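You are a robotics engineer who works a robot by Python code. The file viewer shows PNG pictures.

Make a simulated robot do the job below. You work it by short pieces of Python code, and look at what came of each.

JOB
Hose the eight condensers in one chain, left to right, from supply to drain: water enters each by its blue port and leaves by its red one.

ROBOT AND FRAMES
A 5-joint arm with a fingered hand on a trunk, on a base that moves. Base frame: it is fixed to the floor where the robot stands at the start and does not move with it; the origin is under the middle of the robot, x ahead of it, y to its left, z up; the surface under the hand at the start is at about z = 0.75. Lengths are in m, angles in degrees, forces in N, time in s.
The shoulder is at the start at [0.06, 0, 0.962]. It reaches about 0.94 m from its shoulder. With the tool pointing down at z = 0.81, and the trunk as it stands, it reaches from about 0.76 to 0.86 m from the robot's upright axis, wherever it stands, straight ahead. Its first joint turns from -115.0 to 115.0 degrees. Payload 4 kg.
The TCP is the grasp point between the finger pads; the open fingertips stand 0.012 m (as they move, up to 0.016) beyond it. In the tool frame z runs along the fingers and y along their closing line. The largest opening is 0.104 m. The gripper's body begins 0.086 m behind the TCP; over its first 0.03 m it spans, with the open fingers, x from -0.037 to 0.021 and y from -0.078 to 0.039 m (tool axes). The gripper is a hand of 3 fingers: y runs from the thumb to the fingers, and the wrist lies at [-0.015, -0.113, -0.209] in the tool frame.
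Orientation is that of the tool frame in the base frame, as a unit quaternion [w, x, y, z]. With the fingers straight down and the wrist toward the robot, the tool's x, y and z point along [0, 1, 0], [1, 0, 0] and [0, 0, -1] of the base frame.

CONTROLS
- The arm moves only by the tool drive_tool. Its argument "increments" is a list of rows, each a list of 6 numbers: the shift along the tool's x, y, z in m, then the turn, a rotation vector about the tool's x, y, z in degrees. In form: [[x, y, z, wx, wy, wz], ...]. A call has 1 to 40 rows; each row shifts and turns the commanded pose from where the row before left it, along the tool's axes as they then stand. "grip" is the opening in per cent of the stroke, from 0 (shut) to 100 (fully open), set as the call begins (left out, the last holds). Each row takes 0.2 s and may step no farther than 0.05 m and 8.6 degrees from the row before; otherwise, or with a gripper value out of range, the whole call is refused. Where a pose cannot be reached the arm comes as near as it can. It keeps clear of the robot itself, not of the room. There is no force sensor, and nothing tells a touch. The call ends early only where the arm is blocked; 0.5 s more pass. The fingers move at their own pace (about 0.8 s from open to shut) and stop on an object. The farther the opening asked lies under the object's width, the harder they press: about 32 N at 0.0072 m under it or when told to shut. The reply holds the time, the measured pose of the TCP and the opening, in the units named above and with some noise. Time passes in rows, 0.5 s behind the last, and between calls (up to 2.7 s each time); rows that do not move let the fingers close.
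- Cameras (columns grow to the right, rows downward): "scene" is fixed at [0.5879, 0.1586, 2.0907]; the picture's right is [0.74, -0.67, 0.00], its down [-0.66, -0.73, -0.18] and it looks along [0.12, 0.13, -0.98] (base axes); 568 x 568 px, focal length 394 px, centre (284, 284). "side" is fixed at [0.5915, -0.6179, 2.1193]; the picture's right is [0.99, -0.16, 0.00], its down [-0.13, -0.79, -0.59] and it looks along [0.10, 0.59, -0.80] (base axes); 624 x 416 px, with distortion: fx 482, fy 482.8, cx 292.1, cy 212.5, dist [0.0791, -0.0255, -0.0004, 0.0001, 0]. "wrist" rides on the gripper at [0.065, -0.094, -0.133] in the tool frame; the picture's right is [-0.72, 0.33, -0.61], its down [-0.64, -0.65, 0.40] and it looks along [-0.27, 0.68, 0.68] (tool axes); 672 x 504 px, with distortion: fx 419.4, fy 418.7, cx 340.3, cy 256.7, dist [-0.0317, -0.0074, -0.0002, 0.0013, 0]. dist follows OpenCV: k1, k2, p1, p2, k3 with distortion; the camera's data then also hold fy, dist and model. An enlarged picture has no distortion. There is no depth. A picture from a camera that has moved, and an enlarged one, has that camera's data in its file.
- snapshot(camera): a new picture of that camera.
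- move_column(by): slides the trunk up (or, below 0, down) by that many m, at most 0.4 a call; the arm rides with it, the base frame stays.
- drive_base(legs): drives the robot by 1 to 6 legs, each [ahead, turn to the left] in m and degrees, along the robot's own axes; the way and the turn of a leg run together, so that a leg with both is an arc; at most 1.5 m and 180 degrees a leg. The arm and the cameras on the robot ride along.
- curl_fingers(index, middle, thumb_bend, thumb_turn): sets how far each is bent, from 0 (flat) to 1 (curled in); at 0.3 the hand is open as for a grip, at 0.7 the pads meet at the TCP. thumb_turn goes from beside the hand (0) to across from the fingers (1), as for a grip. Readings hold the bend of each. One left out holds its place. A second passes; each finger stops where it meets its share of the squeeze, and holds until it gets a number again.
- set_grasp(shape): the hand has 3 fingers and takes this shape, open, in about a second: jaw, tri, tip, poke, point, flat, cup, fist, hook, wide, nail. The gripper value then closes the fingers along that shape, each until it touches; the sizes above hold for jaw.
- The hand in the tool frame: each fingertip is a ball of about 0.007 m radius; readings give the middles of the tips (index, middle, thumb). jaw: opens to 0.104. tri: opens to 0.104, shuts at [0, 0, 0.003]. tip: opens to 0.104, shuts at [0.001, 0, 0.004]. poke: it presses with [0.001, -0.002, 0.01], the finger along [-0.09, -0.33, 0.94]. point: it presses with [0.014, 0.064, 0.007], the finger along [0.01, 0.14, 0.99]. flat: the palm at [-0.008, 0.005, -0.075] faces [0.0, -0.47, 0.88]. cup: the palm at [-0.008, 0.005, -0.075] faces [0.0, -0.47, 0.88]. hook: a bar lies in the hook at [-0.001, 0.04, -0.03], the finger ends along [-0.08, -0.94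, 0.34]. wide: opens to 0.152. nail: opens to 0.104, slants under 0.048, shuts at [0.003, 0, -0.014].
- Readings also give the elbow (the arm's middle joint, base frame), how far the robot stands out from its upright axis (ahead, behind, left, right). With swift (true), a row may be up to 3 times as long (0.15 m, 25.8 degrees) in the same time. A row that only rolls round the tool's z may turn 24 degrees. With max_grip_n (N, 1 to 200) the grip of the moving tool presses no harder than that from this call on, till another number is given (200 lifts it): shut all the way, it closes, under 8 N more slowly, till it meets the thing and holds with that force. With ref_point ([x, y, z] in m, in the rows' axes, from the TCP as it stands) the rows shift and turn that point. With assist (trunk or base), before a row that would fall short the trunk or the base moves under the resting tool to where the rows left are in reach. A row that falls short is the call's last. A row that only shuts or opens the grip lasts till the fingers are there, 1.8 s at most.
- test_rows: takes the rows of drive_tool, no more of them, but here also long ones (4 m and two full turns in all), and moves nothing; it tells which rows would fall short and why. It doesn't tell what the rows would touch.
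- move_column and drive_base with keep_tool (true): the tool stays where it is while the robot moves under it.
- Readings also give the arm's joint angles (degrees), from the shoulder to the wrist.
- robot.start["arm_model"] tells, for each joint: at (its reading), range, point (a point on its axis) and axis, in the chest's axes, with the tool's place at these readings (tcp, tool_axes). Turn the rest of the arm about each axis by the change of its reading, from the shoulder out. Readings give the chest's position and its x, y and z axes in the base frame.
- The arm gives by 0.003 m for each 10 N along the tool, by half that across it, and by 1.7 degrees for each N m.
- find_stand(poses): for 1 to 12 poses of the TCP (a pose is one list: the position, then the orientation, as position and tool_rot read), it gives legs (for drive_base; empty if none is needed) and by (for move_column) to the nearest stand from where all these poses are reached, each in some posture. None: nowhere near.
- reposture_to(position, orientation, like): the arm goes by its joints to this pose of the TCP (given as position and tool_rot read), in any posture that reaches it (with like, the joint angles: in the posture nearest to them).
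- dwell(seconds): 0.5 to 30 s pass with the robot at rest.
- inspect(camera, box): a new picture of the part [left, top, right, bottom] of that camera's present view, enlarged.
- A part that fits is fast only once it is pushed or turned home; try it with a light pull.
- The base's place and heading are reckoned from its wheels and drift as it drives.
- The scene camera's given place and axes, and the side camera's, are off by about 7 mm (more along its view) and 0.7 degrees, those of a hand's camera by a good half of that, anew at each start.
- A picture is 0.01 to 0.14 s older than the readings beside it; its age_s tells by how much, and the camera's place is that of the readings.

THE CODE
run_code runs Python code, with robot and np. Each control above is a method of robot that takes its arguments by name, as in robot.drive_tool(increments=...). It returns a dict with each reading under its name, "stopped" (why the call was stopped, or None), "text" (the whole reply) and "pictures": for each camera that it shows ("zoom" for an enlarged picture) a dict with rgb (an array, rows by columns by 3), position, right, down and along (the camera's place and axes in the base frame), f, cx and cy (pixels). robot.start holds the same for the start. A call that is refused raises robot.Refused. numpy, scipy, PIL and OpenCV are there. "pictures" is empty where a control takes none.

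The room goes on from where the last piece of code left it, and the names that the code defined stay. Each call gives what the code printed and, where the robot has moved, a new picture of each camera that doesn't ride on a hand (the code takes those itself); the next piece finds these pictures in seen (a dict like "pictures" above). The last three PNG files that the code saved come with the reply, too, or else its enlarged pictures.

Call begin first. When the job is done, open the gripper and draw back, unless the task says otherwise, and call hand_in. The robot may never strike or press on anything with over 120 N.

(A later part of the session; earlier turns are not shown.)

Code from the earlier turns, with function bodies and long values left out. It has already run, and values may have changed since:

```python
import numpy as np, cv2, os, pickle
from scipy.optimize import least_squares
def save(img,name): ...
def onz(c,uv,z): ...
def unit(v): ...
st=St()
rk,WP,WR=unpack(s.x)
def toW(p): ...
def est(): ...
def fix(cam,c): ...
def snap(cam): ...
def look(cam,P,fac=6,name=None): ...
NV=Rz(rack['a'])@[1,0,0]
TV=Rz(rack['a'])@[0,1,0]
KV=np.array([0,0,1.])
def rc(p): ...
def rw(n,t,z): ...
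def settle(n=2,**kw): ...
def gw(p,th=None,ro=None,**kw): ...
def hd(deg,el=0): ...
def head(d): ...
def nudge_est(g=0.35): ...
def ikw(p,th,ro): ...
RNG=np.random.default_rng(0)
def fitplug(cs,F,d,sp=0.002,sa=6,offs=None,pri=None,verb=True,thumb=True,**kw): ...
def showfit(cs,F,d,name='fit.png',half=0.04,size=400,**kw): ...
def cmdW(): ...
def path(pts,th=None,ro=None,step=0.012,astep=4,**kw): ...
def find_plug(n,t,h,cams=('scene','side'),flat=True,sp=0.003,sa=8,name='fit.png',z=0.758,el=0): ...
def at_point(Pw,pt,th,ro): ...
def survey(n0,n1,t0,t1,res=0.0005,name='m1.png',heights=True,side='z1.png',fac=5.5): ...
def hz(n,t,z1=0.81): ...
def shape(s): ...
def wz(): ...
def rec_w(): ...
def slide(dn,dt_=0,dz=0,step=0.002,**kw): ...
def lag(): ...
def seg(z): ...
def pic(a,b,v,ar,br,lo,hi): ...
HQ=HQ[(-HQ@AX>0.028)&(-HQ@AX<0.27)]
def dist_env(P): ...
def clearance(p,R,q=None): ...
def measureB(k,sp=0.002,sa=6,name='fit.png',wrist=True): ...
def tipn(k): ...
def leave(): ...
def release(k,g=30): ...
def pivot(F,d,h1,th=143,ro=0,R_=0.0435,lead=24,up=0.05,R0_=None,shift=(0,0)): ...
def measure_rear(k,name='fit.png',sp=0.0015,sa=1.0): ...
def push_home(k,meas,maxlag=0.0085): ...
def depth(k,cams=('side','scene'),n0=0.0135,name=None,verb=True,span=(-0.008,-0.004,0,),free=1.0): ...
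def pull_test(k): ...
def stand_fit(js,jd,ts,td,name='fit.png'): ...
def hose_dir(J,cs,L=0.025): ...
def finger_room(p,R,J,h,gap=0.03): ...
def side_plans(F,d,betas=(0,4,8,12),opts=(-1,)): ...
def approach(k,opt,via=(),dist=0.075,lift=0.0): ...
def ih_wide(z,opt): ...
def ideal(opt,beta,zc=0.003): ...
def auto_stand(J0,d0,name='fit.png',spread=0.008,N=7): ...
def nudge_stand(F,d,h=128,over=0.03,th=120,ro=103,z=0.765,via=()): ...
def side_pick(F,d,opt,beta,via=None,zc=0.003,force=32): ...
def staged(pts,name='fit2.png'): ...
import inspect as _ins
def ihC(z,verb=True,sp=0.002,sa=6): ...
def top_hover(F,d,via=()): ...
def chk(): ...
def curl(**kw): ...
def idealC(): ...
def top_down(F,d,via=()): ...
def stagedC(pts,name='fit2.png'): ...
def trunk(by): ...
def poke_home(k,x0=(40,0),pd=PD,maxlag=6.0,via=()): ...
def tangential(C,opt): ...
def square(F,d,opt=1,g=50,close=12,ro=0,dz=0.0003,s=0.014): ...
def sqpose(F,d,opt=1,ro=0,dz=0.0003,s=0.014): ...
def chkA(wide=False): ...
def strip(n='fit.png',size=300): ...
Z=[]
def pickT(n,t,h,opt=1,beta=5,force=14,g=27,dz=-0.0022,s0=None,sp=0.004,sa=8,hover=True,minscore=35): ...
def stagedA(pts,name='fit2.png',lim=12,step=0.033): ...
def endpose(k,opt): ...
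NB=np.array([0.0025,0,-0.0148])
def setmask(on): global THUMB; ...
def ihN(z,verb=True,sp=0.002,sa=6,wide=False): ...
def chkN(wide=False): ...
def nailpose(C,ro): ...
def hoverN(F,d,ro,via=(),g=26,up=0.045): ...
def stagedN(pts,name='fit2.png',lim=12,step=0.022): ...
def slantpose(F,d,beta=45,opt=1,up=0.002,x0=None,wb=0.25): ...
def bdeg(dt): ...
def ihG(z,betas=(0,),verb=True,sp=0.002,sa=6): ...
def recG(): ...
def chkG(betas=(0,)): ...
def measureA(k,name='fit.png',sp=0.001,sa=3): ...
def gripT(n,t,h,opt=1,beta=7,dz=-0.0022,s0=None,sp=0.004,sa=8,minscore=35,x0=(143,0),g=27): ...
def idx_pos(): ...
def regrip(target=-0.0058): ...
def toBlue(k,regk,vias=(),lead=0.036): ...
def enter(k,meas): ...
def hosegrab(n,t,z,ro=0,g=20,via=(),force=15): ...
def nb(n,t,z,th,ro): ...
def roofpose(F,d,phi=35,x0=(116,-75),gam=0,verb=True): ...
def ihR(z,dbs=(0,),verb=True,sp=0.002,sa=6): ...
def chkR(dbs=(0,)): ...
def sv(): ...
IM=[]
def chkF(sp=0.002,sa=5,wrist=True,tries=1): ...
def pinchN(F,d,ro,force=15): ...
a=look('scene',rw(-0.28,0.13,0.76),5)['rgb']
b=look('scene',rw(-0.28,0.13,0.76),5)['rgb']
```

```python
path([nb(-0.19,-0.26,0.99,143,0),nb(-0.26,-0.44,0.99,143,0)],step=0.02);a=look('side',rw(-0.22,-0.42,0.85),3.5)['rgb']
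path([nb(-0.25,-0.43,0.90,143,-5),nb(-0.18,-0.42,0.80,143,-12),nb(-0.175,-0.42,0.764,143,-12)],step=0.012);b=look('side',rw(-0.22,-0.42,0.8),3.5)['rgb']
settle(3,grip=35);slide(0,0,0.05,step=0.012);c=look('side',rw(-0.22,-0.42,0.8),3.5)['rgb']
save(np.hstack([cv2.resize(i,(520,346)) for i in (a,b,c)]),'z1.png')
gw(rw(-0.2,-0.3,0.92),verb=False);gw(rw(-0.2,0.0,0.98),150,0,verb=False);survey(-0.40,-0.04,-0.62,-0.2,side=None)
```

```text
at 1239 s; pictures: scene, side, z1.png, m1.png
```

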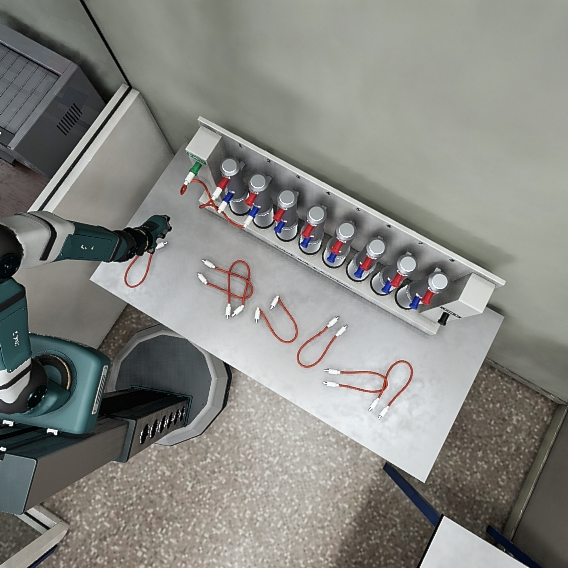

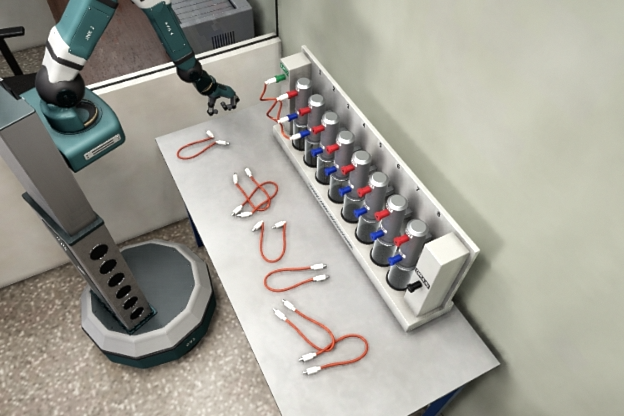

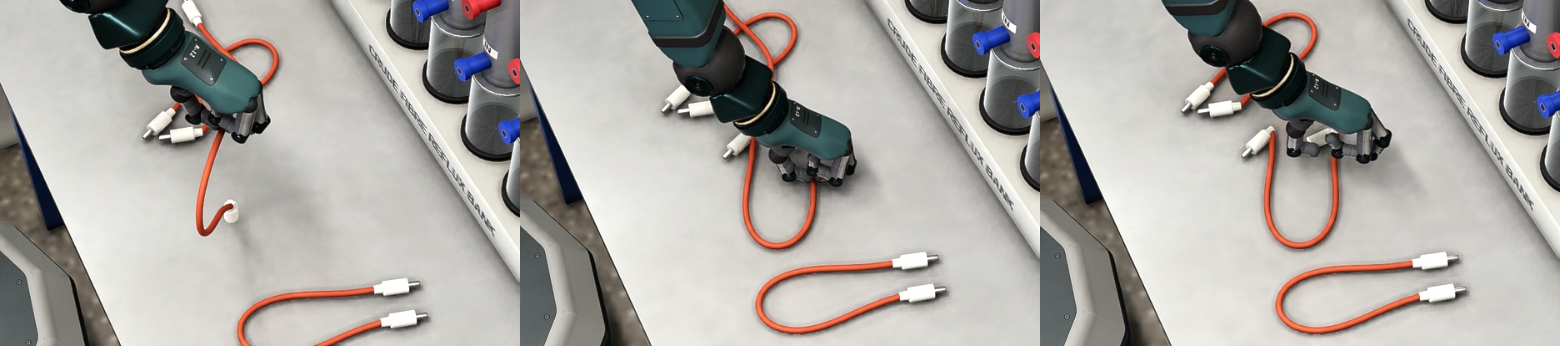

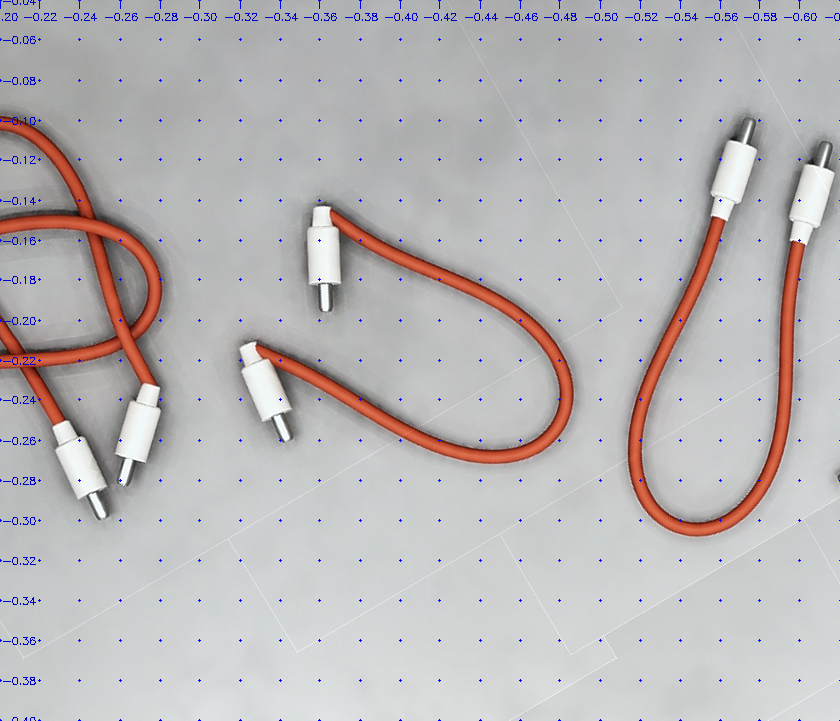

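```python
SN=0.0342
def bootpick(F,d,ro=0,zb=0.7598,force=15,g=20):
    C=F-SN*d;C[2]=zb;p,th,ro=nailpose(C,ro);R=ikw(p,th,ro)[0];print('tool-frame direction',(R.T@d).round(2))
    m0=st.margin;st.margin=-0.005
    try:
        gw(p+[0,0,0.02],th,ro,step=0.012,verb=False,grip=g);gw(p+[0,0,0.001],step=0.005,verb=False)
        Z.clear();pc,Rc_=cmdW();st.dt=Rc_.T@d;st.Ft=Rc_.T@(F-pc);chkN()
        R=Z[-1]['tool'][1];e=R@(st.Ft-SN*st.dt-NB)+[0,0,zb-(F-SN*d)[2]];print('error',(R.T@e*1e3).round(1))
        if st.score<40 or np.linalg.norm(e)>0.005: strip();raise ValueError('not placed')
        gw(pc+e*0.9,step=0.003,verb=False);st.Ft=st.Ft-R.T@e*0.9;chkN()
    finally: st.margin=m0
    settle(3,grip=0,max_grip_n=7);chkN();slide(0,0,0.012,step=0.006);settle(2,grip=0,max_grip_n=force);chkN(True)
Fa,da=find_plug(-0.167,-0.080,89,sp=0.003)
Fa,da=hoverN(Fa,da,0,via=[(rw(-0.18,-0.08,0.9),144,0)],g=20);print(st.scores)
bootpick(Fa,da);settle(8);chkN();strip();look('side',toW(st.cp)+[0,0,0.015],14,'z1.png')
```

```text
scene score 88 off 0.2 mm depth 4.6 mm, in-view angle 0.1
  side score 84 off 0.1 mm depth 4.0 mm, in-view angle -0.0
plug [-0.1682 -0.0817  0.758 ] (np.float64(90.0), np.float64(0.2))
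  wrist score 113 off 0.0 mm depth -0.3 mm, in-view angle 0.0
plug [-0.1675 -0.0826  0.758 ] (np.float64(89.7), np.float64(-0.1))
[112.69166840675562]
tool-frame direction [ 0.98 -0.18  0.  ]
  t 1244.4 score 124 C [  3.6   0.2 -13.8] beta 1.1 psi -10.0 gap 0.0211 [[2.6, 18.8, -13.7], [2.1, -18.3, -15.0]]
error [ 1.1  0.2 -0.7]
  t 1245.1 score 124 C [  2.9   1.  -12.6] beta 1.2 psi -9.9 gap 0.0211 [[2.6, 18.8, -13.7], [2.1, -18.3, -15.0]]
  t 1246.6 score 107 C [  3.6  -0.8 -11. ] beta -6.6 psi -7.9 gap 0.0067 [[3.0, 10.3, -14.1], [1.5, -10.6, -14.7]]
  t 1248.2 score 99 C [ 5.1 -1.  -9.2] beta -11.7 psi -3.2 gap 0.005 [[4.9, 9.2, -14.3], [3.3, -9.4, -15.2]]
  t 1249.9 score 102 C [ 5.1 -1.  -9.2] beta -11.8 psi -3.2 gap 0.005 [[4.9, 9.2, -14.3], [3.3, -9.4, -15.2]]
at 1250 s; pictures: scene, side, fit.png, z1.png
```

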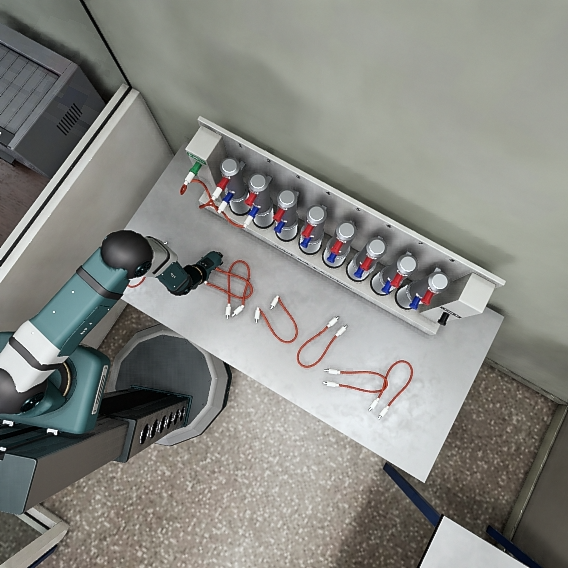

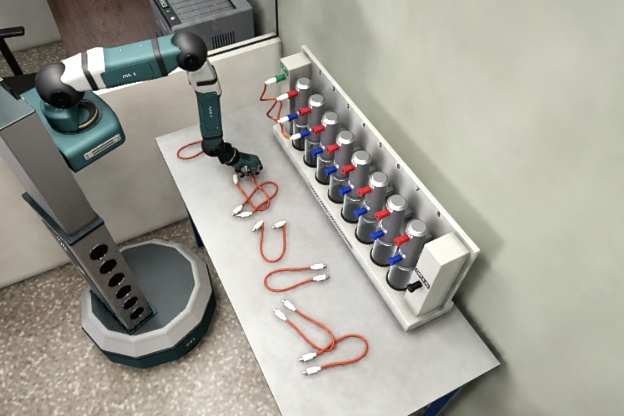

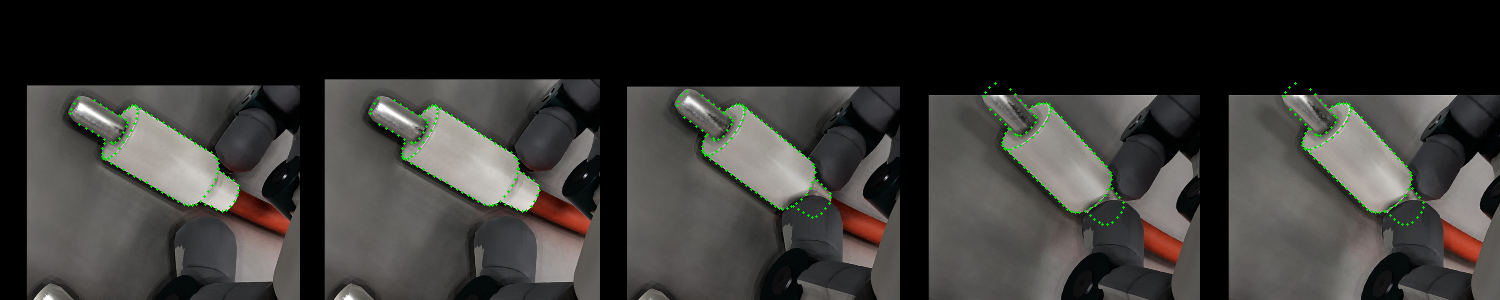

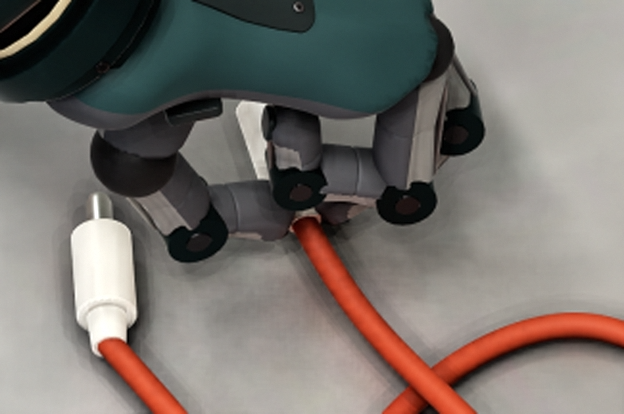

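```python
def rec_w():
    p,R=cmdW();z=look('wrist',p+R@(st.Ft-0.012*st.dt),2.9);z['tool']=est();z['tool']=(toW(z['tool'][0]),st.T[:3,:3]@z['tool'][1])
    z['t']=st.r['clock'];z['tips']=(st.tips[:,1:]*1e3).round(1).tolist();return z
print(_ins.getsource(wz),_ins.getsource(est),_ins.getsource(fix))
za=wz();zb_=rec_w();print(za['tool'][0]-zb_['tool'][0])
```

```text
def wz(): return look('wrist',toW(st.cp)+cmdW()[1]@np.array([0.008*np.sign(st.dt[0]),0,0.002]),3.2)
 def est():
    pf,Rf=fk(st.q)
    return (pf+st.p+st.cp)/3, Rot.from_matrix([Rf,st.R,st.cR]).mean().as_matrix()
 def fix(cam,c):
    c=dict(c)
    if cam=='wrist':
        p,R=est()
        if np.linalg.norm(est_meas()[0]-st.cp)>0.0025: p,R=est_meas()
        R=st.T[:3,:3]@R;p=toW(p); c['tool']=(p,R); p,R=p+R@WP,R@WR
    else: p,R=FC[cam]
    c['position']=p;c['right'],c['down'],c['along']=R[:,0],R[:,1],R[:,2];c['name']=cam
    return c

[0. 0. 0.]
at 1250 s; pictures: 1903_zoom.png, 1904_zoom.png
```

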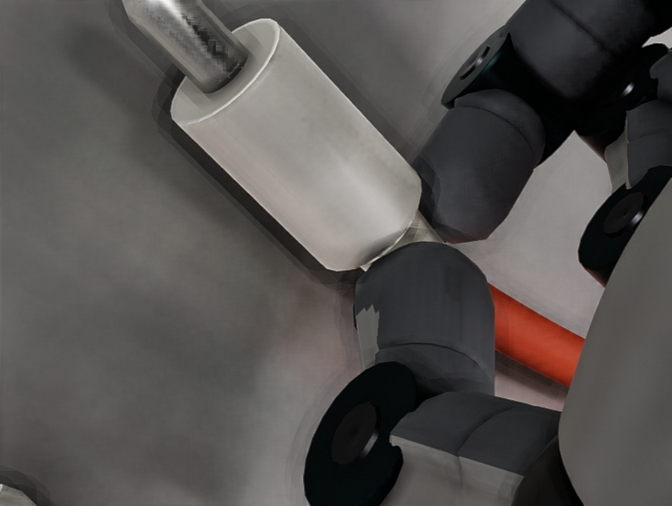

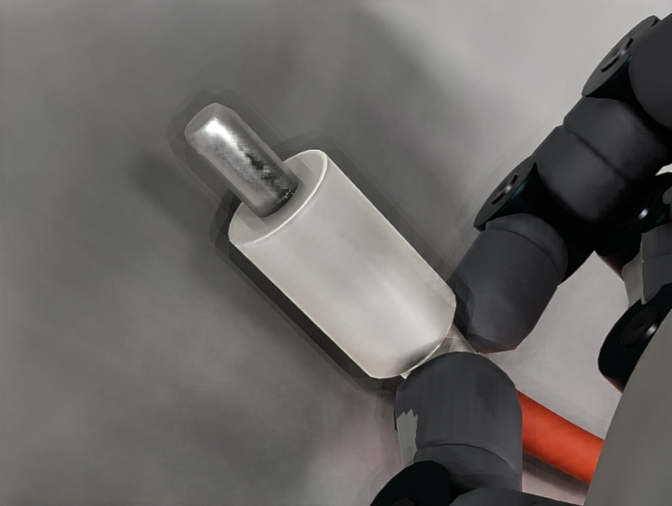

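```python
def rec_w():
    p,R=cmdW();z=look('wrist',p+R@(st.Ft-0.012*st.dt),2.9)
    z['t']=st.r['clock'];z['tips']=(st.tips[:,1:]*1e3).round(1).tolist();return z
def ihN(z,verb=True,sp=0.002,sa=6,wide=False):
    z['wmin']=75;p,R=z['tool'];best=None
    def pr(C,d):
        Ct=(C-(SN-0.012)*d-p)@R;return ((Ct[:,1]+0.001)/0.003)**2+((Ct[:,2]+0.0115)/0.004)**2
    for db,dp in ([(0,0),(12,0),(-12,0),(0,10),(0,-10)] if wide else [(0,0)]):
        dt=unit(st.dt+np.array([0,np.radians(dp),np.radians(db)]));Ft=st.Ft-SN*st.dt+SN*dt
        F,d=fitplug([z],p+R@Ft,R@dt,sp,sa,verb=False,thumb=False,pri=pr)
        if best is None or st.score>best[0]: best=(st.score,F,d)
    st.score,F,d=best;z['fit']=(F,d);Ft,dt=R.T@(F-p),R.T@d;C=Ft-SN*dt
    if verb: print('  t %.1f score %.0f C'%(z.get('t',0),st.score),(C*1e3).round(1),'beta %.1f psi %.1f'%(np.degrees(np.arcsin(dt[2])),np.degrees(np.arcsin(dt[1]))),'gap',st.gap,(st.tips[[0,2]]*1e3).round(1).tolist())
    return Ft,dt
Z.clear();p0=toW(st.cp)
for dz,w in ((0.04,0),(0.09,0),(0.14,0),(0.14,12),(0.19,0),(0.19,15)):
    gw(p0+[0,0,dz]-dz*0.3*TV,step=0.02,verb=False)
    if w: settle(w)
    chkN(True);C=st.Ft-SN*st.dt
    if st.score<40 or C[2]>-0.0075 or st.dt[2]<-0.45: print('slipping');gw(p0,step=0.035);break
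strip();look('side',toW(st.cp)-[0,0,0.08],4.5,'z1.png')
```

```text
t 1250.9 score 79 C [ 5.1 -0.8 -9. ] beta -12.6 psi -3.3 gap 0.005 [[4.9, 9.2, -14.3], [3.3, -9.4, -15.2]]
  t 1252.0 score 64 C [ 5.3 -0.8 -9. ] beta -24.4 psi -1.8 gap 0.0049 [[4.9, 9.2, -14.3], [3.3, -9.4, -15.2]]
  t 1253.0 score 59 C [ 6.  -0.5 -8.9] beta -37.4 psi 0.8 gap 0.0044 [[4.9, 9.2, -14.3], [3.3, -9.4, -15.2]]
slipping
t 1257.3 p [0.6221 0.5551 0.7592] err mm [-2.2 -1.5  0.7] fk [-1.  -1.3  1.2] ang [ 0.3 -0.2 -0.1] q [ 31.   76.4 107.2 -40.2  -0.3] gap 0.0
at 1257 s; pictures: scene, side, fit.png, z1.png
```

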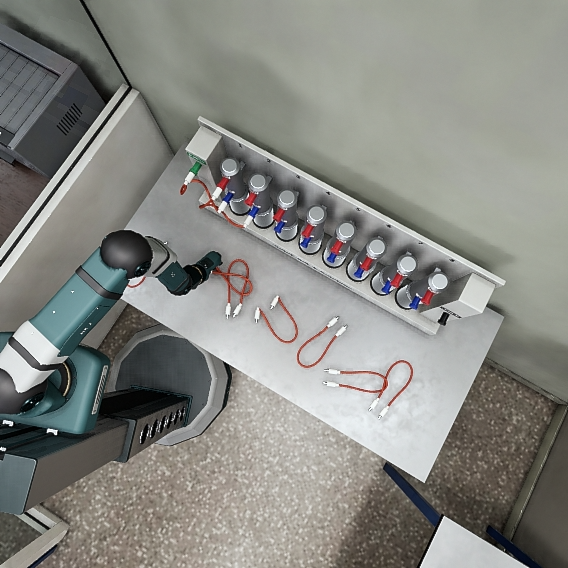

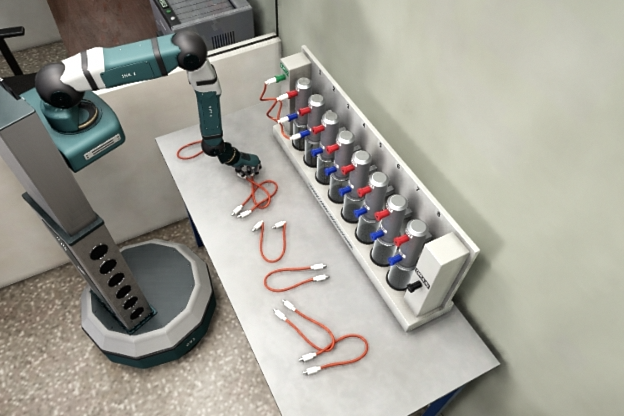

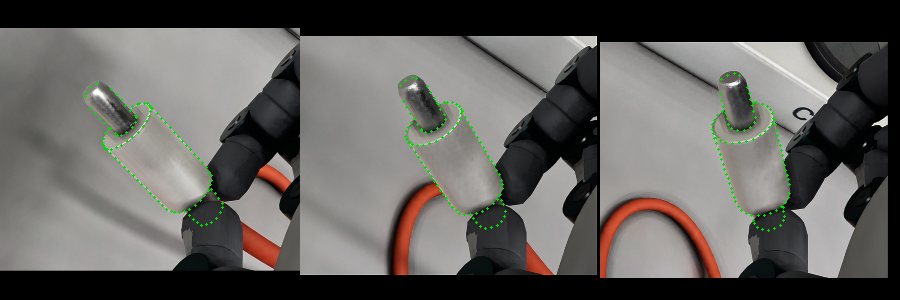

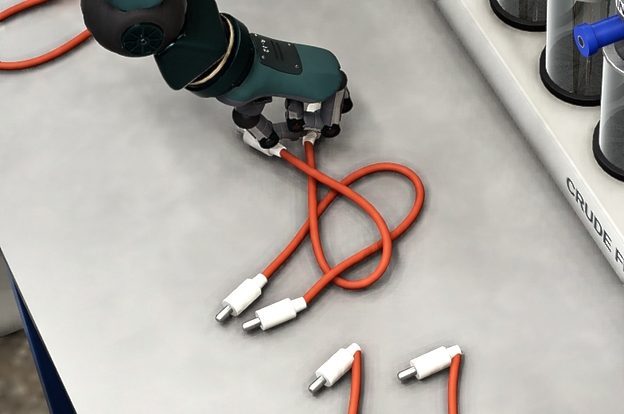

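```python
slide(0,0,0.05,step=0.012,grip=30)
hosegrab(-0.1705,-0.409,0.755,-5,via=[(rw(-0.18,-0.25,0.88),143,0)])
ims=[]
def sv(P,f=7): ims.append(np.vstack([cv2.resize(look('side',P,f)['rgb'],(450,300)),cv2.resize(look('wrist',P,1.8)['rgb'],(450,338))]))
P=rw(-0.16,-0.38,0.785)
for z in (0.80,0.825):
    path([nb(-0.1705,-0.409,z,143,-5)],step=0.008);settle(5);sv(P)
print((st.tips*1e3).round(1).tolist());save(np.hstack(ims),'z1.png')
```

```text
lag -0.5 [-0.7  0.4  1.5]
gap 0.0 [[4.3, 4.9, -12.3], [-8.5, -3.0, -57.8], [2.9, -11.2, -14.6]]
[[3.8, 5.3, -13.8], [-8.5, -3.0, -57.8], [2.9, -11.2, -14.6]]
at 1272 s; pictures: scene, side, w.png, z1.png
```

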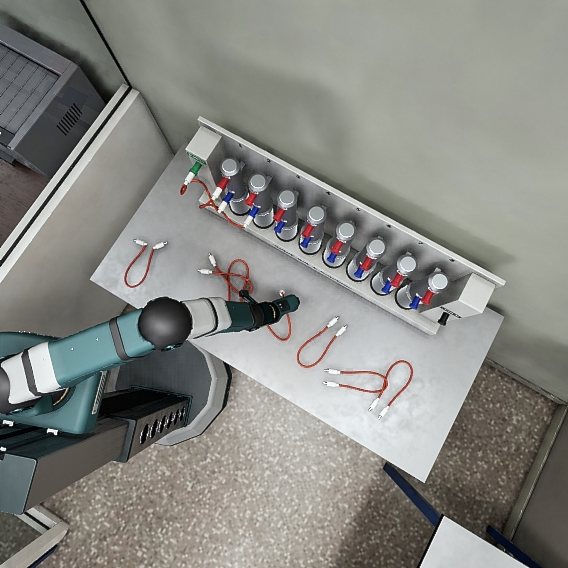

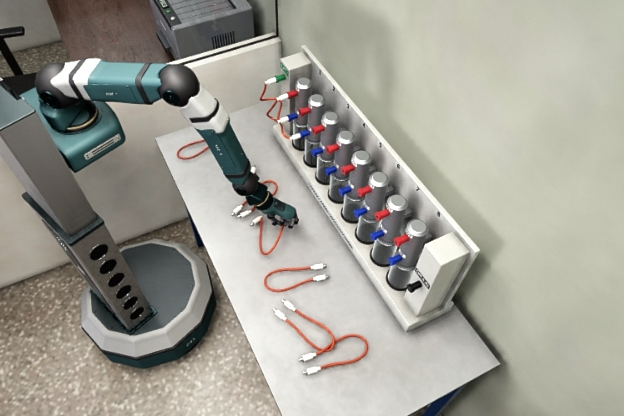

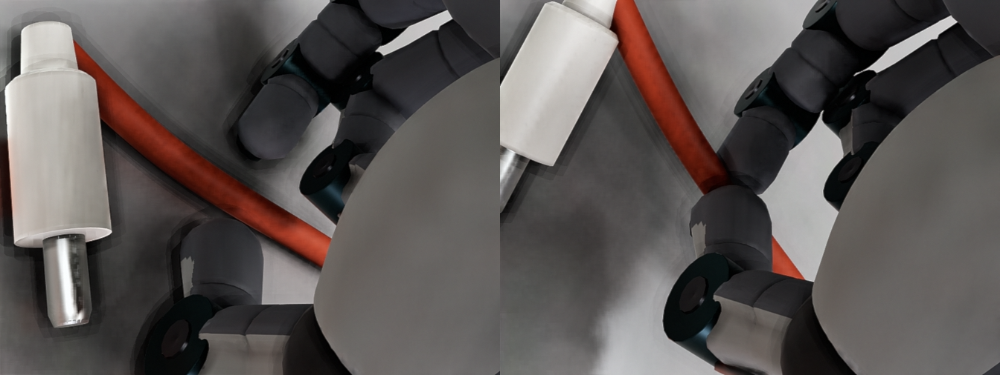

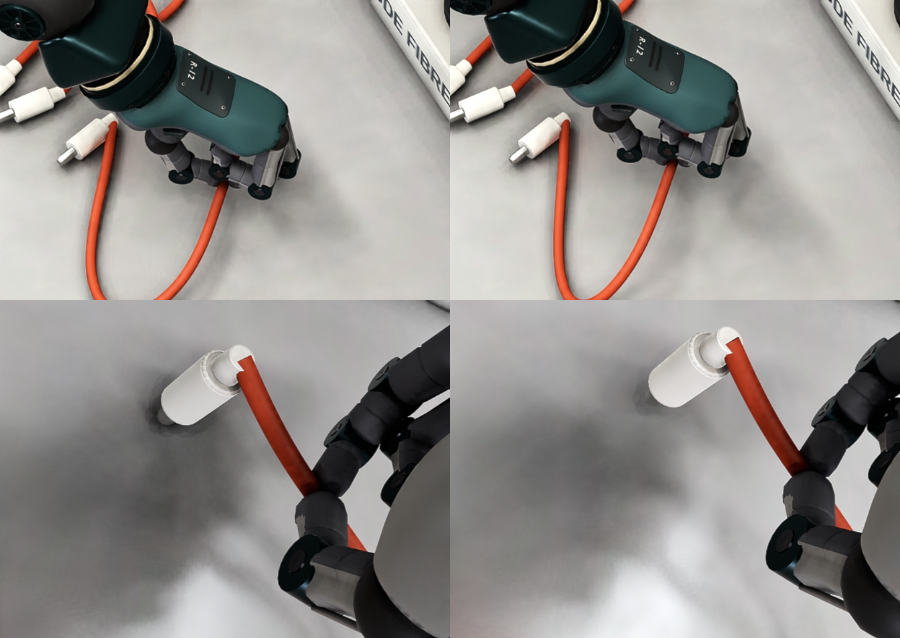

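```python
def dangle(J0,name='fit.png',cams=('wrist','scene'),N=8,d0=-KV):
    cs=[look(c,J0+0.025*d0,2.6 if c=='wrist' else 7) for c in cams];best=None
    for c in cs:
        if c['name']=='wrist': c['wmin']=75
    for i in range(N):
        d=unit(d0+RNG.normal(0,0.12,3)*(i>0));F=J0+RNG.normal(0,0.004,3)*(i>0)+0.0375*d
        F1,d1=fitplug(cs,F,d,0.004,8,verb=False,thumb=False,offs=[0.0007 if c['name']=='wrist' else 0 for c in cs])
        if best is None or st.score>best[0]: best=(st.score,F1,d1)
        if best[0]>110: break
    _,F,d=best;F,d=fitplug(cs,F,d,0.001,3,verb=False,thumb=False,offs=[0.0007 if c['name']=='wrist' else 0 for c in cs]);showfit(cs,F,d,name);st.sw=st.score
    print('score %.0f'%st.score,'F',rc(F),'tip z %.4f'%(F+0.014*d)[2],'J',rc(F-0.0375*d),head(d));return F,d
c=snap('wrist');z=look('wrist',P,1.8);s=z['rgb'].shape[1]/450
J0=onz(z,(278*s,38*s),0.83);print(rc(J0))
F,d=dangle(J0)
```

```text
[-0.1322 -0.373   0.83  ]
score 161 F [-0.134  -0.3722  0.7953] tip z 0.7813 J [-0.1342 -0.3722  0.8328] (np.float64(-22.7), np.float64(-89.7))
at 1272 s; pictures: fit.png
```

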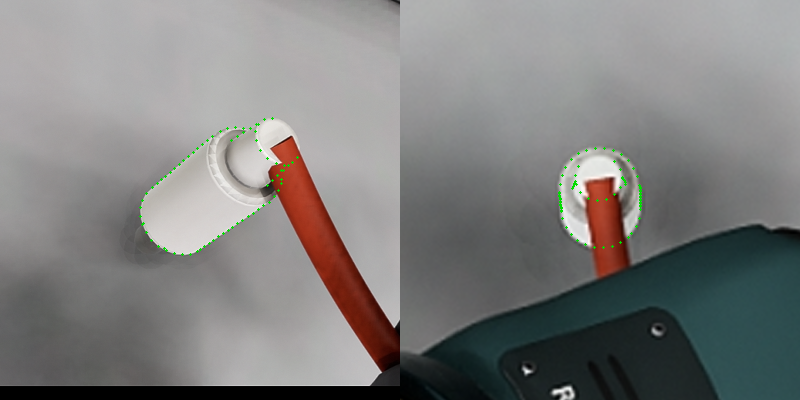

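```python
ims=[];slide(0,0,-0.029,step=0.005);settle(2);F,d=dangle(F-0.0375*d-[0,0,0.029],name=None,N=3)
slide(0,0,-0.006,step=0.002);F,d=dangle(F-0.0375*d-[0,0,0.002],name=None,N=3,d0=d);sv(P)
settle(2,grip=9,max_grip_n=6);F,d=dangle(F-0.0375*d,name=None,N=4,d0=d);sv(P)
settle(3,grip=25);F,d=dangle(F-0.0375*d,N=5,d0=d);sv(P)
save(np.hstack(ims),'z1.png')
```

```text
score 175 F [-0.1321 -0.3726  0.7647] tip z 0.7507 J [-0.1323 -0.3727  0.8022] (np.float64(23.9), np.float64(-89.7))
score 172 F [-0.1323 -0.3726  0.7645] tip z 0.7505 J [-0.1335 -0.3732  0.802 ] (np.float64(27.1), np.float64(-87.9))
score 6 F [-0.1292 -0.3774  0.762 ] tip z 0.7485 J [-0.1264 -0.3869  0.7981] (np.float64(106.6), np.float64(-74.7))
score 5 F [-0.1288 -0.3779  0.7614] tip z 0.7481 J [-0.125  -0.3887  0.7971] (np.float64(109.6), np.float64(-72.2))
at 1278 s; pictures: scene, side, fit.png, z1.png
```

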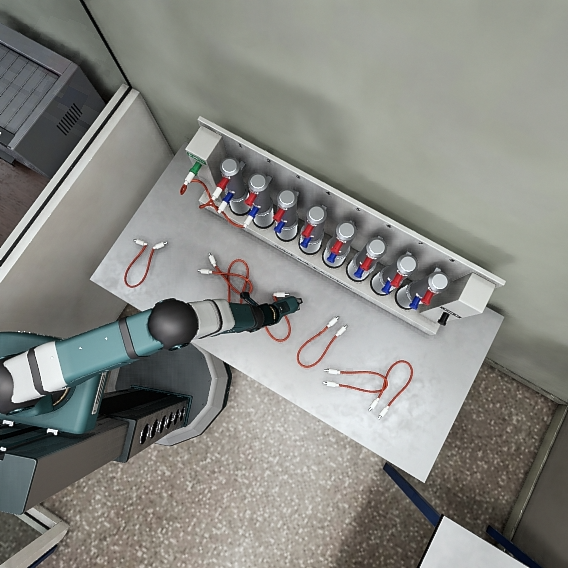

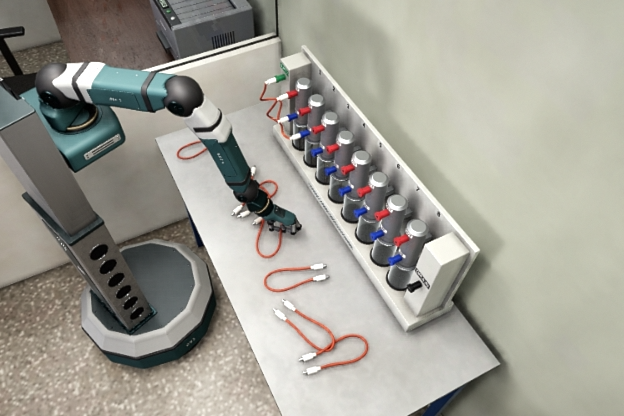

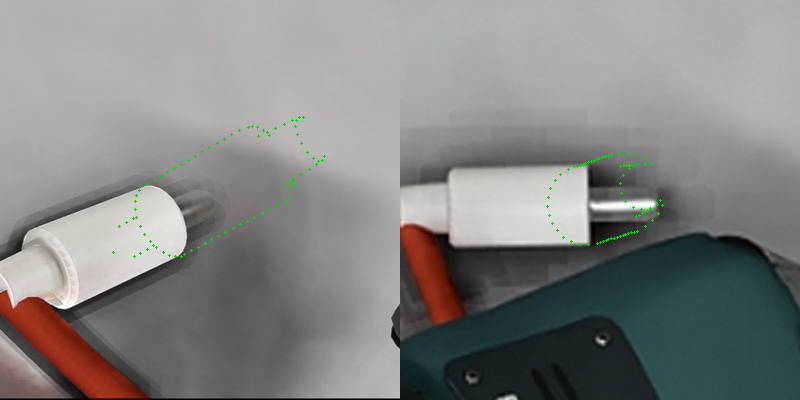

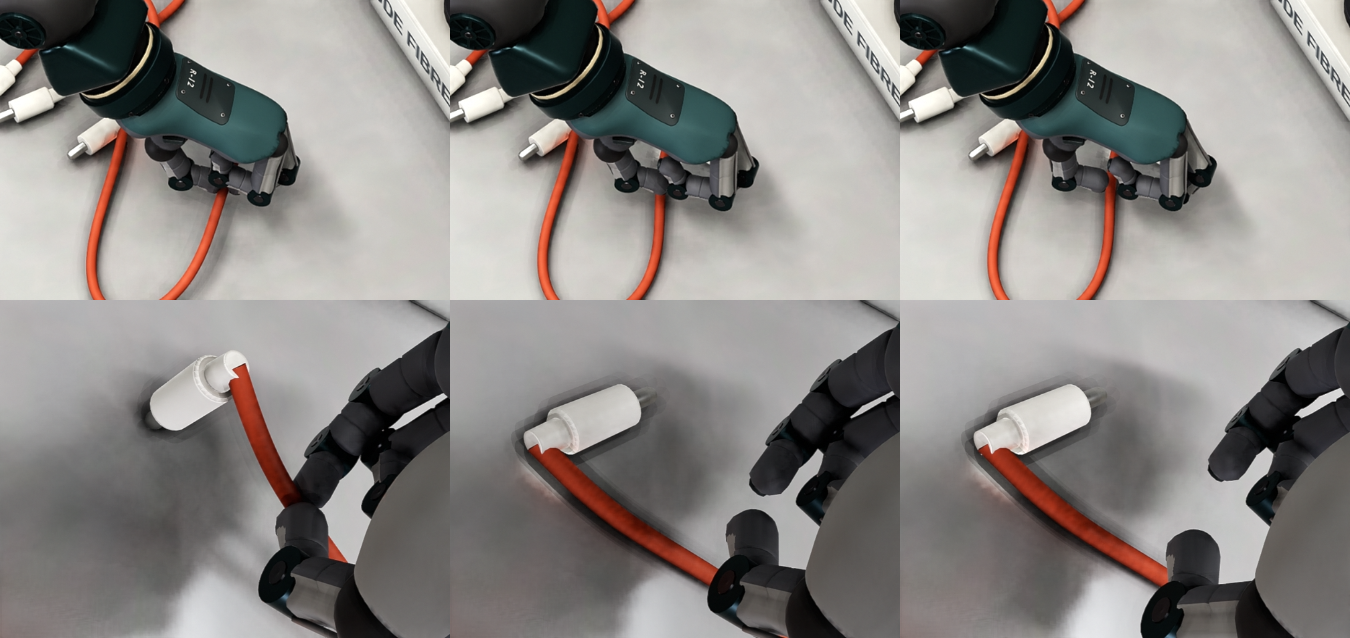

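```python
slide(0,0,0.06,step=0.015);path([(rw(-0.2,-0.2,0.93),143,0),(rw(-0.25,-0.05,0.95),143,0)],step=0.03);shape('jaw');settle(1,grip=30,max_grip_n=22)
Fa,da=find_plug(-0.187,0.081,-34,sp=0.003)
SG=0.016;PG=np.array([0.0057,0.0045,0.0035])
def margin():
    I,M,T=st.tips;C=st.Ft-SG*st.dt;d=st.dt
    def perp(v): return v-(v@d)*d
    u=unit(np.cross(perp(I-T),d));u*=np.sign(u@(M-T))
    return 'inside %.1f mm, to index %.1f middle %.1f thumb %.1f, middle ahead %.1f, pinch behind face %.1f'%((C-T)@u*1e3,*[np.linalg.norm(perp(v-C))*1e3 for v in (I,M,T)],(M-(I+T)/2)@d*1e3,(st.Ft-(I+T)/2)@d*1e3)
def roofdown(F,d,phi=30,via=(),press=0.003,mid=0.718):
    curl(index=0.555,middle=mid,thumb_bend=0.635,thumb_turn=0.97)
    p,th,ro=roofpose(F,d,phi)
    path(list(via)+[(p+[0,0,0.07],th,ro),p+[0,0,0.022]],step=0.022,astep=7);settle(1);nudge_est(0.6)
    z=look('wrist',F-0.015*d,3.0);z['wmin']=75;F1,d1=fitplug([z],F,d,0.002,2,thumb=False,verb=False);e=F1-F;v=unit(F-z['position']);e-=(e@v)*v;print('wrist %.0f'%st.score,(np.array([e@NV,e@TV,e[2]])*1e3).round(1))
    if st.score>40 and np.linalg.norm(e)<0.004: p=p+e
    l0=lag()[0][2];gw(p+[0,0,0.003],step=0.006,verb=False);print('lag z',l0,lag()[0][2],end=': ')
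    for i in range(8):
        slide(0,0,-0.0013);l=lag()[0][2]-l0;print('%.1f/%.1f'%(l,st.tips[[0,2],0].mean()*1e3),end=' ')
        if l>press*1e3*0.6 or toW(st.cp)[2]<p[2]-press-0.002: break
    print('\ncmd below nominal %.1f'%((p[2]-toW(st.cp)[2])*1e3))
    pc,Rc_=est();st.Ft,st.dt=(st.T[:3,:3]@Rc_).T@(F-toW(pc)),(st.T[:3,:3]@Rc_).T@d
roofdown(Fa,da,via=[(rw(-0.22,0.07,0.92),135,-45)])
IM.clear();chkF();print(margin());save(np.hstack(IM),'fit.png');look('side',toW(st.cp),7,'z1.png')
```

```text
scene score 50 off 0.2 mm depth 1.8 mm, in-view angle -0.1
  side score 78 off 0.2 mm depth 2.2 mm, in-view angle 0.0
plug [-0.1874  0.0803  0.758 ] (np.float64(-35.8), np.float64(-0.1))
   curl {'index': 0.555, 'middle': 0.718, 'thumb_bend': 0.635, 'thumb_turn': 0.97} [0.55, 0.71, 0.62, 0.99] [[5.8, 26.1, 4.2], [-11.2, 5.2, 2.5], [3.6, -18.6, 3.2]] gap 0.0291 None
roof th 114 ro -71 phi 30.1 psi -15.5 gamma 0.1 [ -1.  93. 108. -88.] True (0.0132, 'hand[10, -28, -18]', 'table')
wrist 64 [ 0.2 -1.   0.1]
lag z 0.6 1.9: 0.4/4.7 1.0/4.7 1.7/4.7 2.7/4.7 
cmd below nominal 2.2
  t 1293.3 score 116/165 C [7.3 7.1 3.7] tilt x -28.6 y -15.1 [[5.8, 26.1, 4.2], [-10.3, 4.2, 2.0], [3.6, -18.6, 3.2]] 0.0291
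inside -2.1 mm, to index 18.7 middle 16.2 thumb 24.7, middle ahead 5.6, pinch behind face 13.8
at 1294 s; pictures: scene, side, fit.png, z1.png
```

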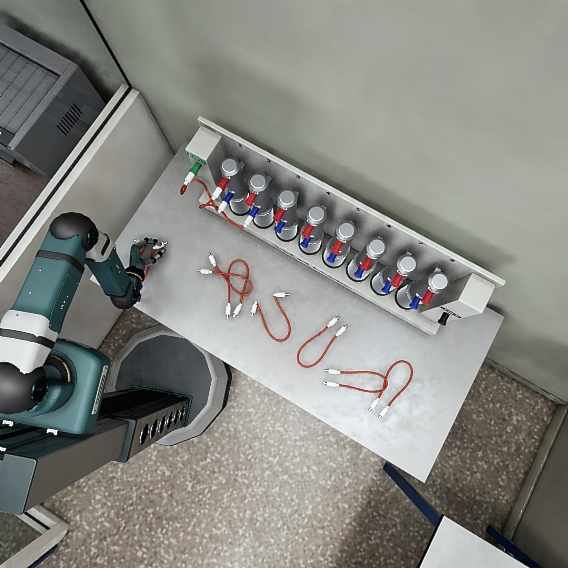

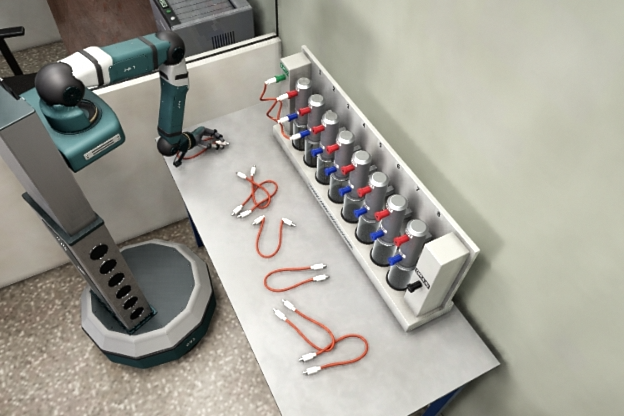

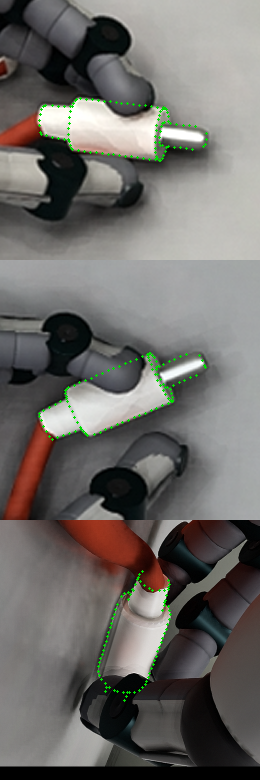

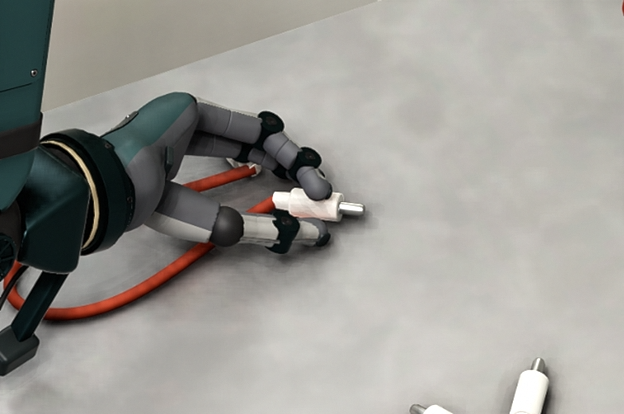

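```python
print(lag(),st.q)
p,R=cmdW();Pc=p+R@np.array([0.07,-0.1,-0.145]);a=look('side',Pc,12)['rgb'];b=look('scene',Pc,12)['rgb']
slide(0,0,0.004,step=0.002);print(lag())
save(np.hstack([a,cv2.resize(b,(a.shape[0],a.shape[0]))]),'z1.png');c=snap('wrist');save(c['rgb'],'w.png')
P_=p+HQ@R.T;i=np.argsort(P_[:,2])[:400:40];print([(HQ[j]*1e3).round().tolist()+[round(P_[j,2],4)] for j in i]);print('camera cloud lowest',P_[HQ[:,0]>0.04][:,2].min(),'lens',(p+R@WP)[2])
```

```text
(array([ 0.3, -0.3,  3.3]), array([-0. ,  0. , -0.1])) [ -0.4  93.2   0.  108.4   0.  -88.  -70.9]
(array([-1.2, -2. ,  1.5]), array([0.2, 0. , 0.1]))
[[10.0, -28.0, -18.0, np.float64(0.7621)], [70.0, -106.0, -136.0, np.float64(0.7692)], [74.0, -118.0, -150.0, np.float64(0.7727)], [6.0, -22.0, -38.0, np.float64(0.7756)], [6.0, -34.0, -42.0, np.float64(0.7776)], [66.0, -120.0, -150.0, np.float64(0.7797)], [-4.0, -22.0, -32.0, np.float64(0.7813)], [22.0, 18.0, -80.0, np.float64(0.7829)], [-2.0, -24.0, -42.0, np.float64(0.7845)], [22.0, 14.0, -86.0, np.float64(0.7859)]]
camera cloud lowest 0.7647548826899389 lens 0.7676832977245306
at 1296 s; pictures: scene, side, z1.png, w.png
```

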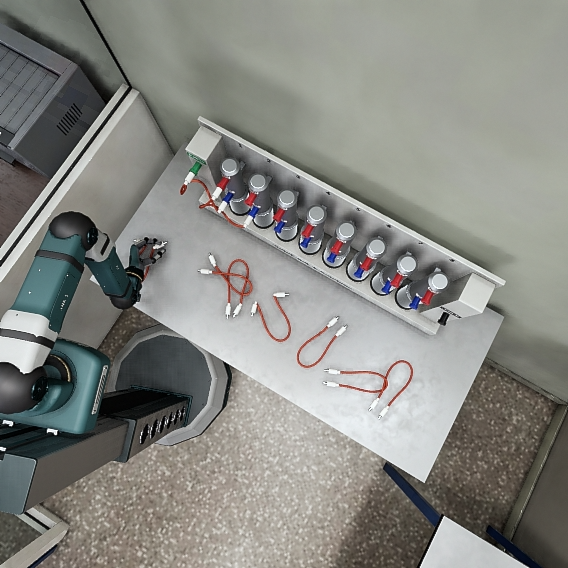

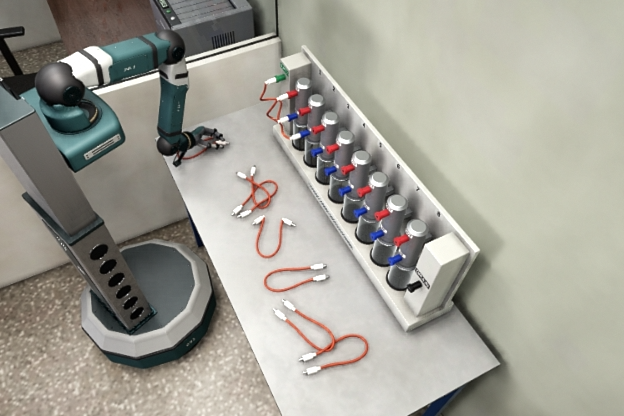

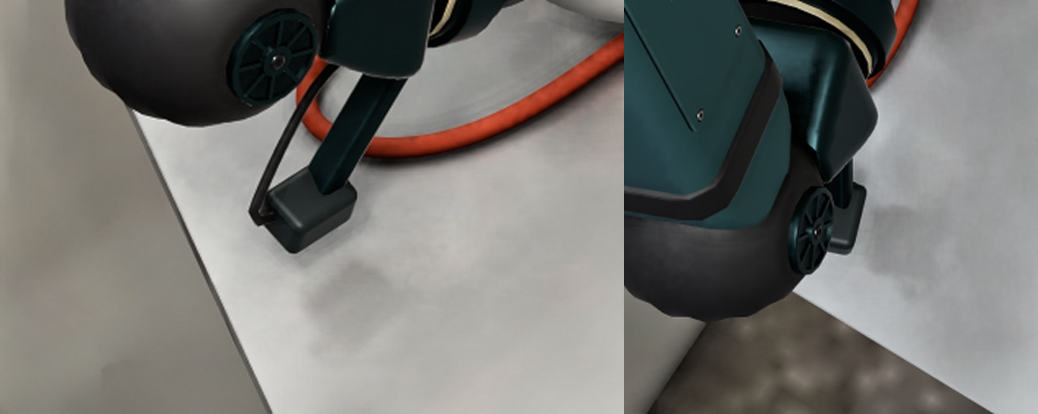

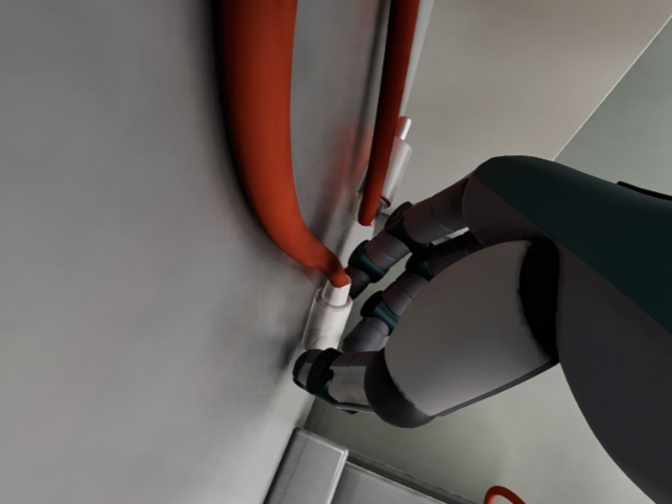

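```python
def chkW(sp=0.002,sa=1.5,dw=None):
    z=recG();z['wmin']=75;p,R=z['tool'];F=p+R@st.Ft;d=R@st.dt if dw is None else dw;v=unit(F-z['position']);C0=F-0.012*d
    F,d=fitplug([z],F,d,sp,sa,verb=False,thumb=False,pri=lambda C,d:(((C-C0)@v)/0.0007)**2);z['fit']=(F,d);Z.append(z)
    st.Ft,st.dt=R.T@(F-p),R.T@d;print('  score %.0f'%st.score,margin(),lag()[0])
Z.clear();chkW(dw=da)
for i in range(3): slide(0,0,-0.002);chkW(dw=da)
print((st.tips*1e3).round(1));strip(size=350);slide(0,0,0.002)
```

```text
score 40 inside -2.7 mm, to index 19.3 middle 17.6 thumb 24.7, middle ahead 6.2, pinch behind face 15.1 [-1.2 -2.   1.5]
  score 40 inside -0.9 mm, to index 19.1 middle 15.5 thumb 24.5, middle ahead 6.9, pinch behind face 15.5 [-0.2 -0.3  0.8]
  score 44 inside -0.4 mm, to index 20.7 middle 15.3 thumb 22.9, middle ahead 6.7, pinch behind face 15.7 [0.2 0.1 2.6]
  score 58 inside -0.3 mm, to index 21.6 middle 14.5 thumb 21.9, middle ahead 6.9, pinch behind face 16.1 [ 0.3 -0.1  4.2]
[[  6.6  26.8   2.4]
 [-10.6   6.1   2.5]
 [  3.6 -18.6   3.2]]
at 1300 s; pictures: scene, side, fit.png
```

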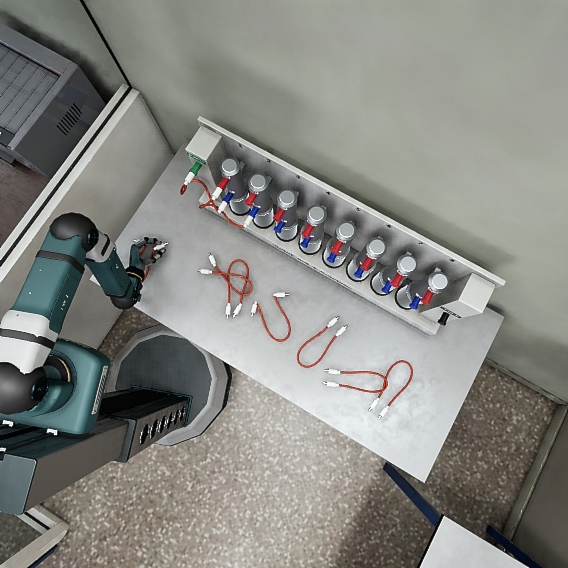

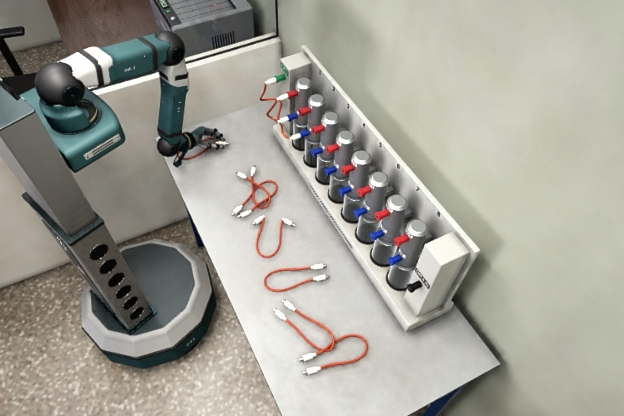

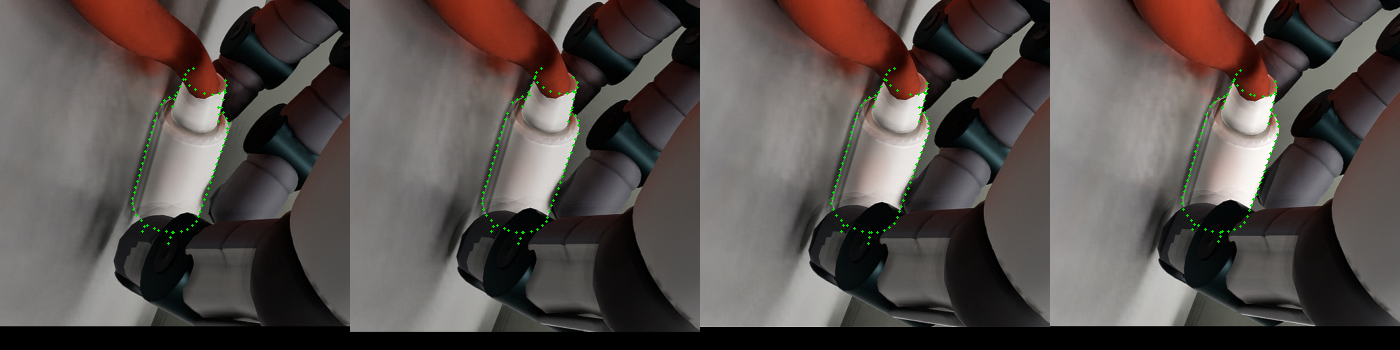

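```python
slide(0,0,0.06,step=0.015);path([(rw(-0.2,0.05,0.95),140,-20),(rw(-0.16,-0.2,0.98),143,0)],step=0.03,astep=7)
trunk(-0.13);gw(rw(-0.16,-0.2,0.98),143,0,verb=False)
Fa,da=find_plug(-0.112,-0.570,-14,sp=0.003)
TT=np.array([0.0,-0.007,0.003]);MM=np.array([-0.011,0.007,0.004]);PM=(TT+MM)/2
def jointpose(J,h,back=0.008,x0=(143,0),wy=1.0,verb=True):
    C=J-back*h
    def f(x):
        R=ikw(at_point(C,PM,*x),*x)[0];v=R@unit(MM-TT)
        return [3*np.degrees(np.arcsin(v[2])),wy*np.degrees(np.arcsin(v@h)),0.35*np.degrees(np.arccos(min(1,-R[2,2])))]
    s=least_squares(f,np.array(x0)+[0.3,0.5]);th,ro=s.x;p=at_point(C,PM,th,ro);R,q,ok=ikw(p,th,ro)
    if verb: print('th %.0f ro %.0f'%(th,ro),'level, skew, tilt',(s.fun/[3,wy,0.35]).round(1),'hose in tool',(R.T@h).round(2),q[[0,1,3,5]].round(),ok,clearance(p,R,q))
    return p,th,ro
J=Fa-0.0375*da;jointpose(J,hd(-18));look('side',J,10,'z1.png')
```

```text
trunk None 1.1528
t 1308.8 p [0.6575 0.4795 0.9837] err mm [ 1.7 -1.3  3.8] fk [ 1.8 -0.6  3.8] ang [ 0.2 -0.3 -0.2] q [ 40.1  19.2 125.4  -1.3  -0.4] gap 0.0293
  scene score 89 off 0.2 mm depth 6.8 mm, in-view angle -0.2
  side score 97 off 0.2 mm depth 1.9 mm, in-view angle 0.2
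plug [-0.1132 -0.5707  0.758 ] (np.float64(-17.7), np.float64(-0.2))
th 124 ro 21 level, skew, tilt [-0.5  6.9 24.6] hose in tool [0.65 0.63 0.42] [ 69.  72.  84. -32.] True (0.0136, 'hand[-8, -30, -14]', 'table')
at 1310 s; pictures: scene, side, fit.png, z1.png
```

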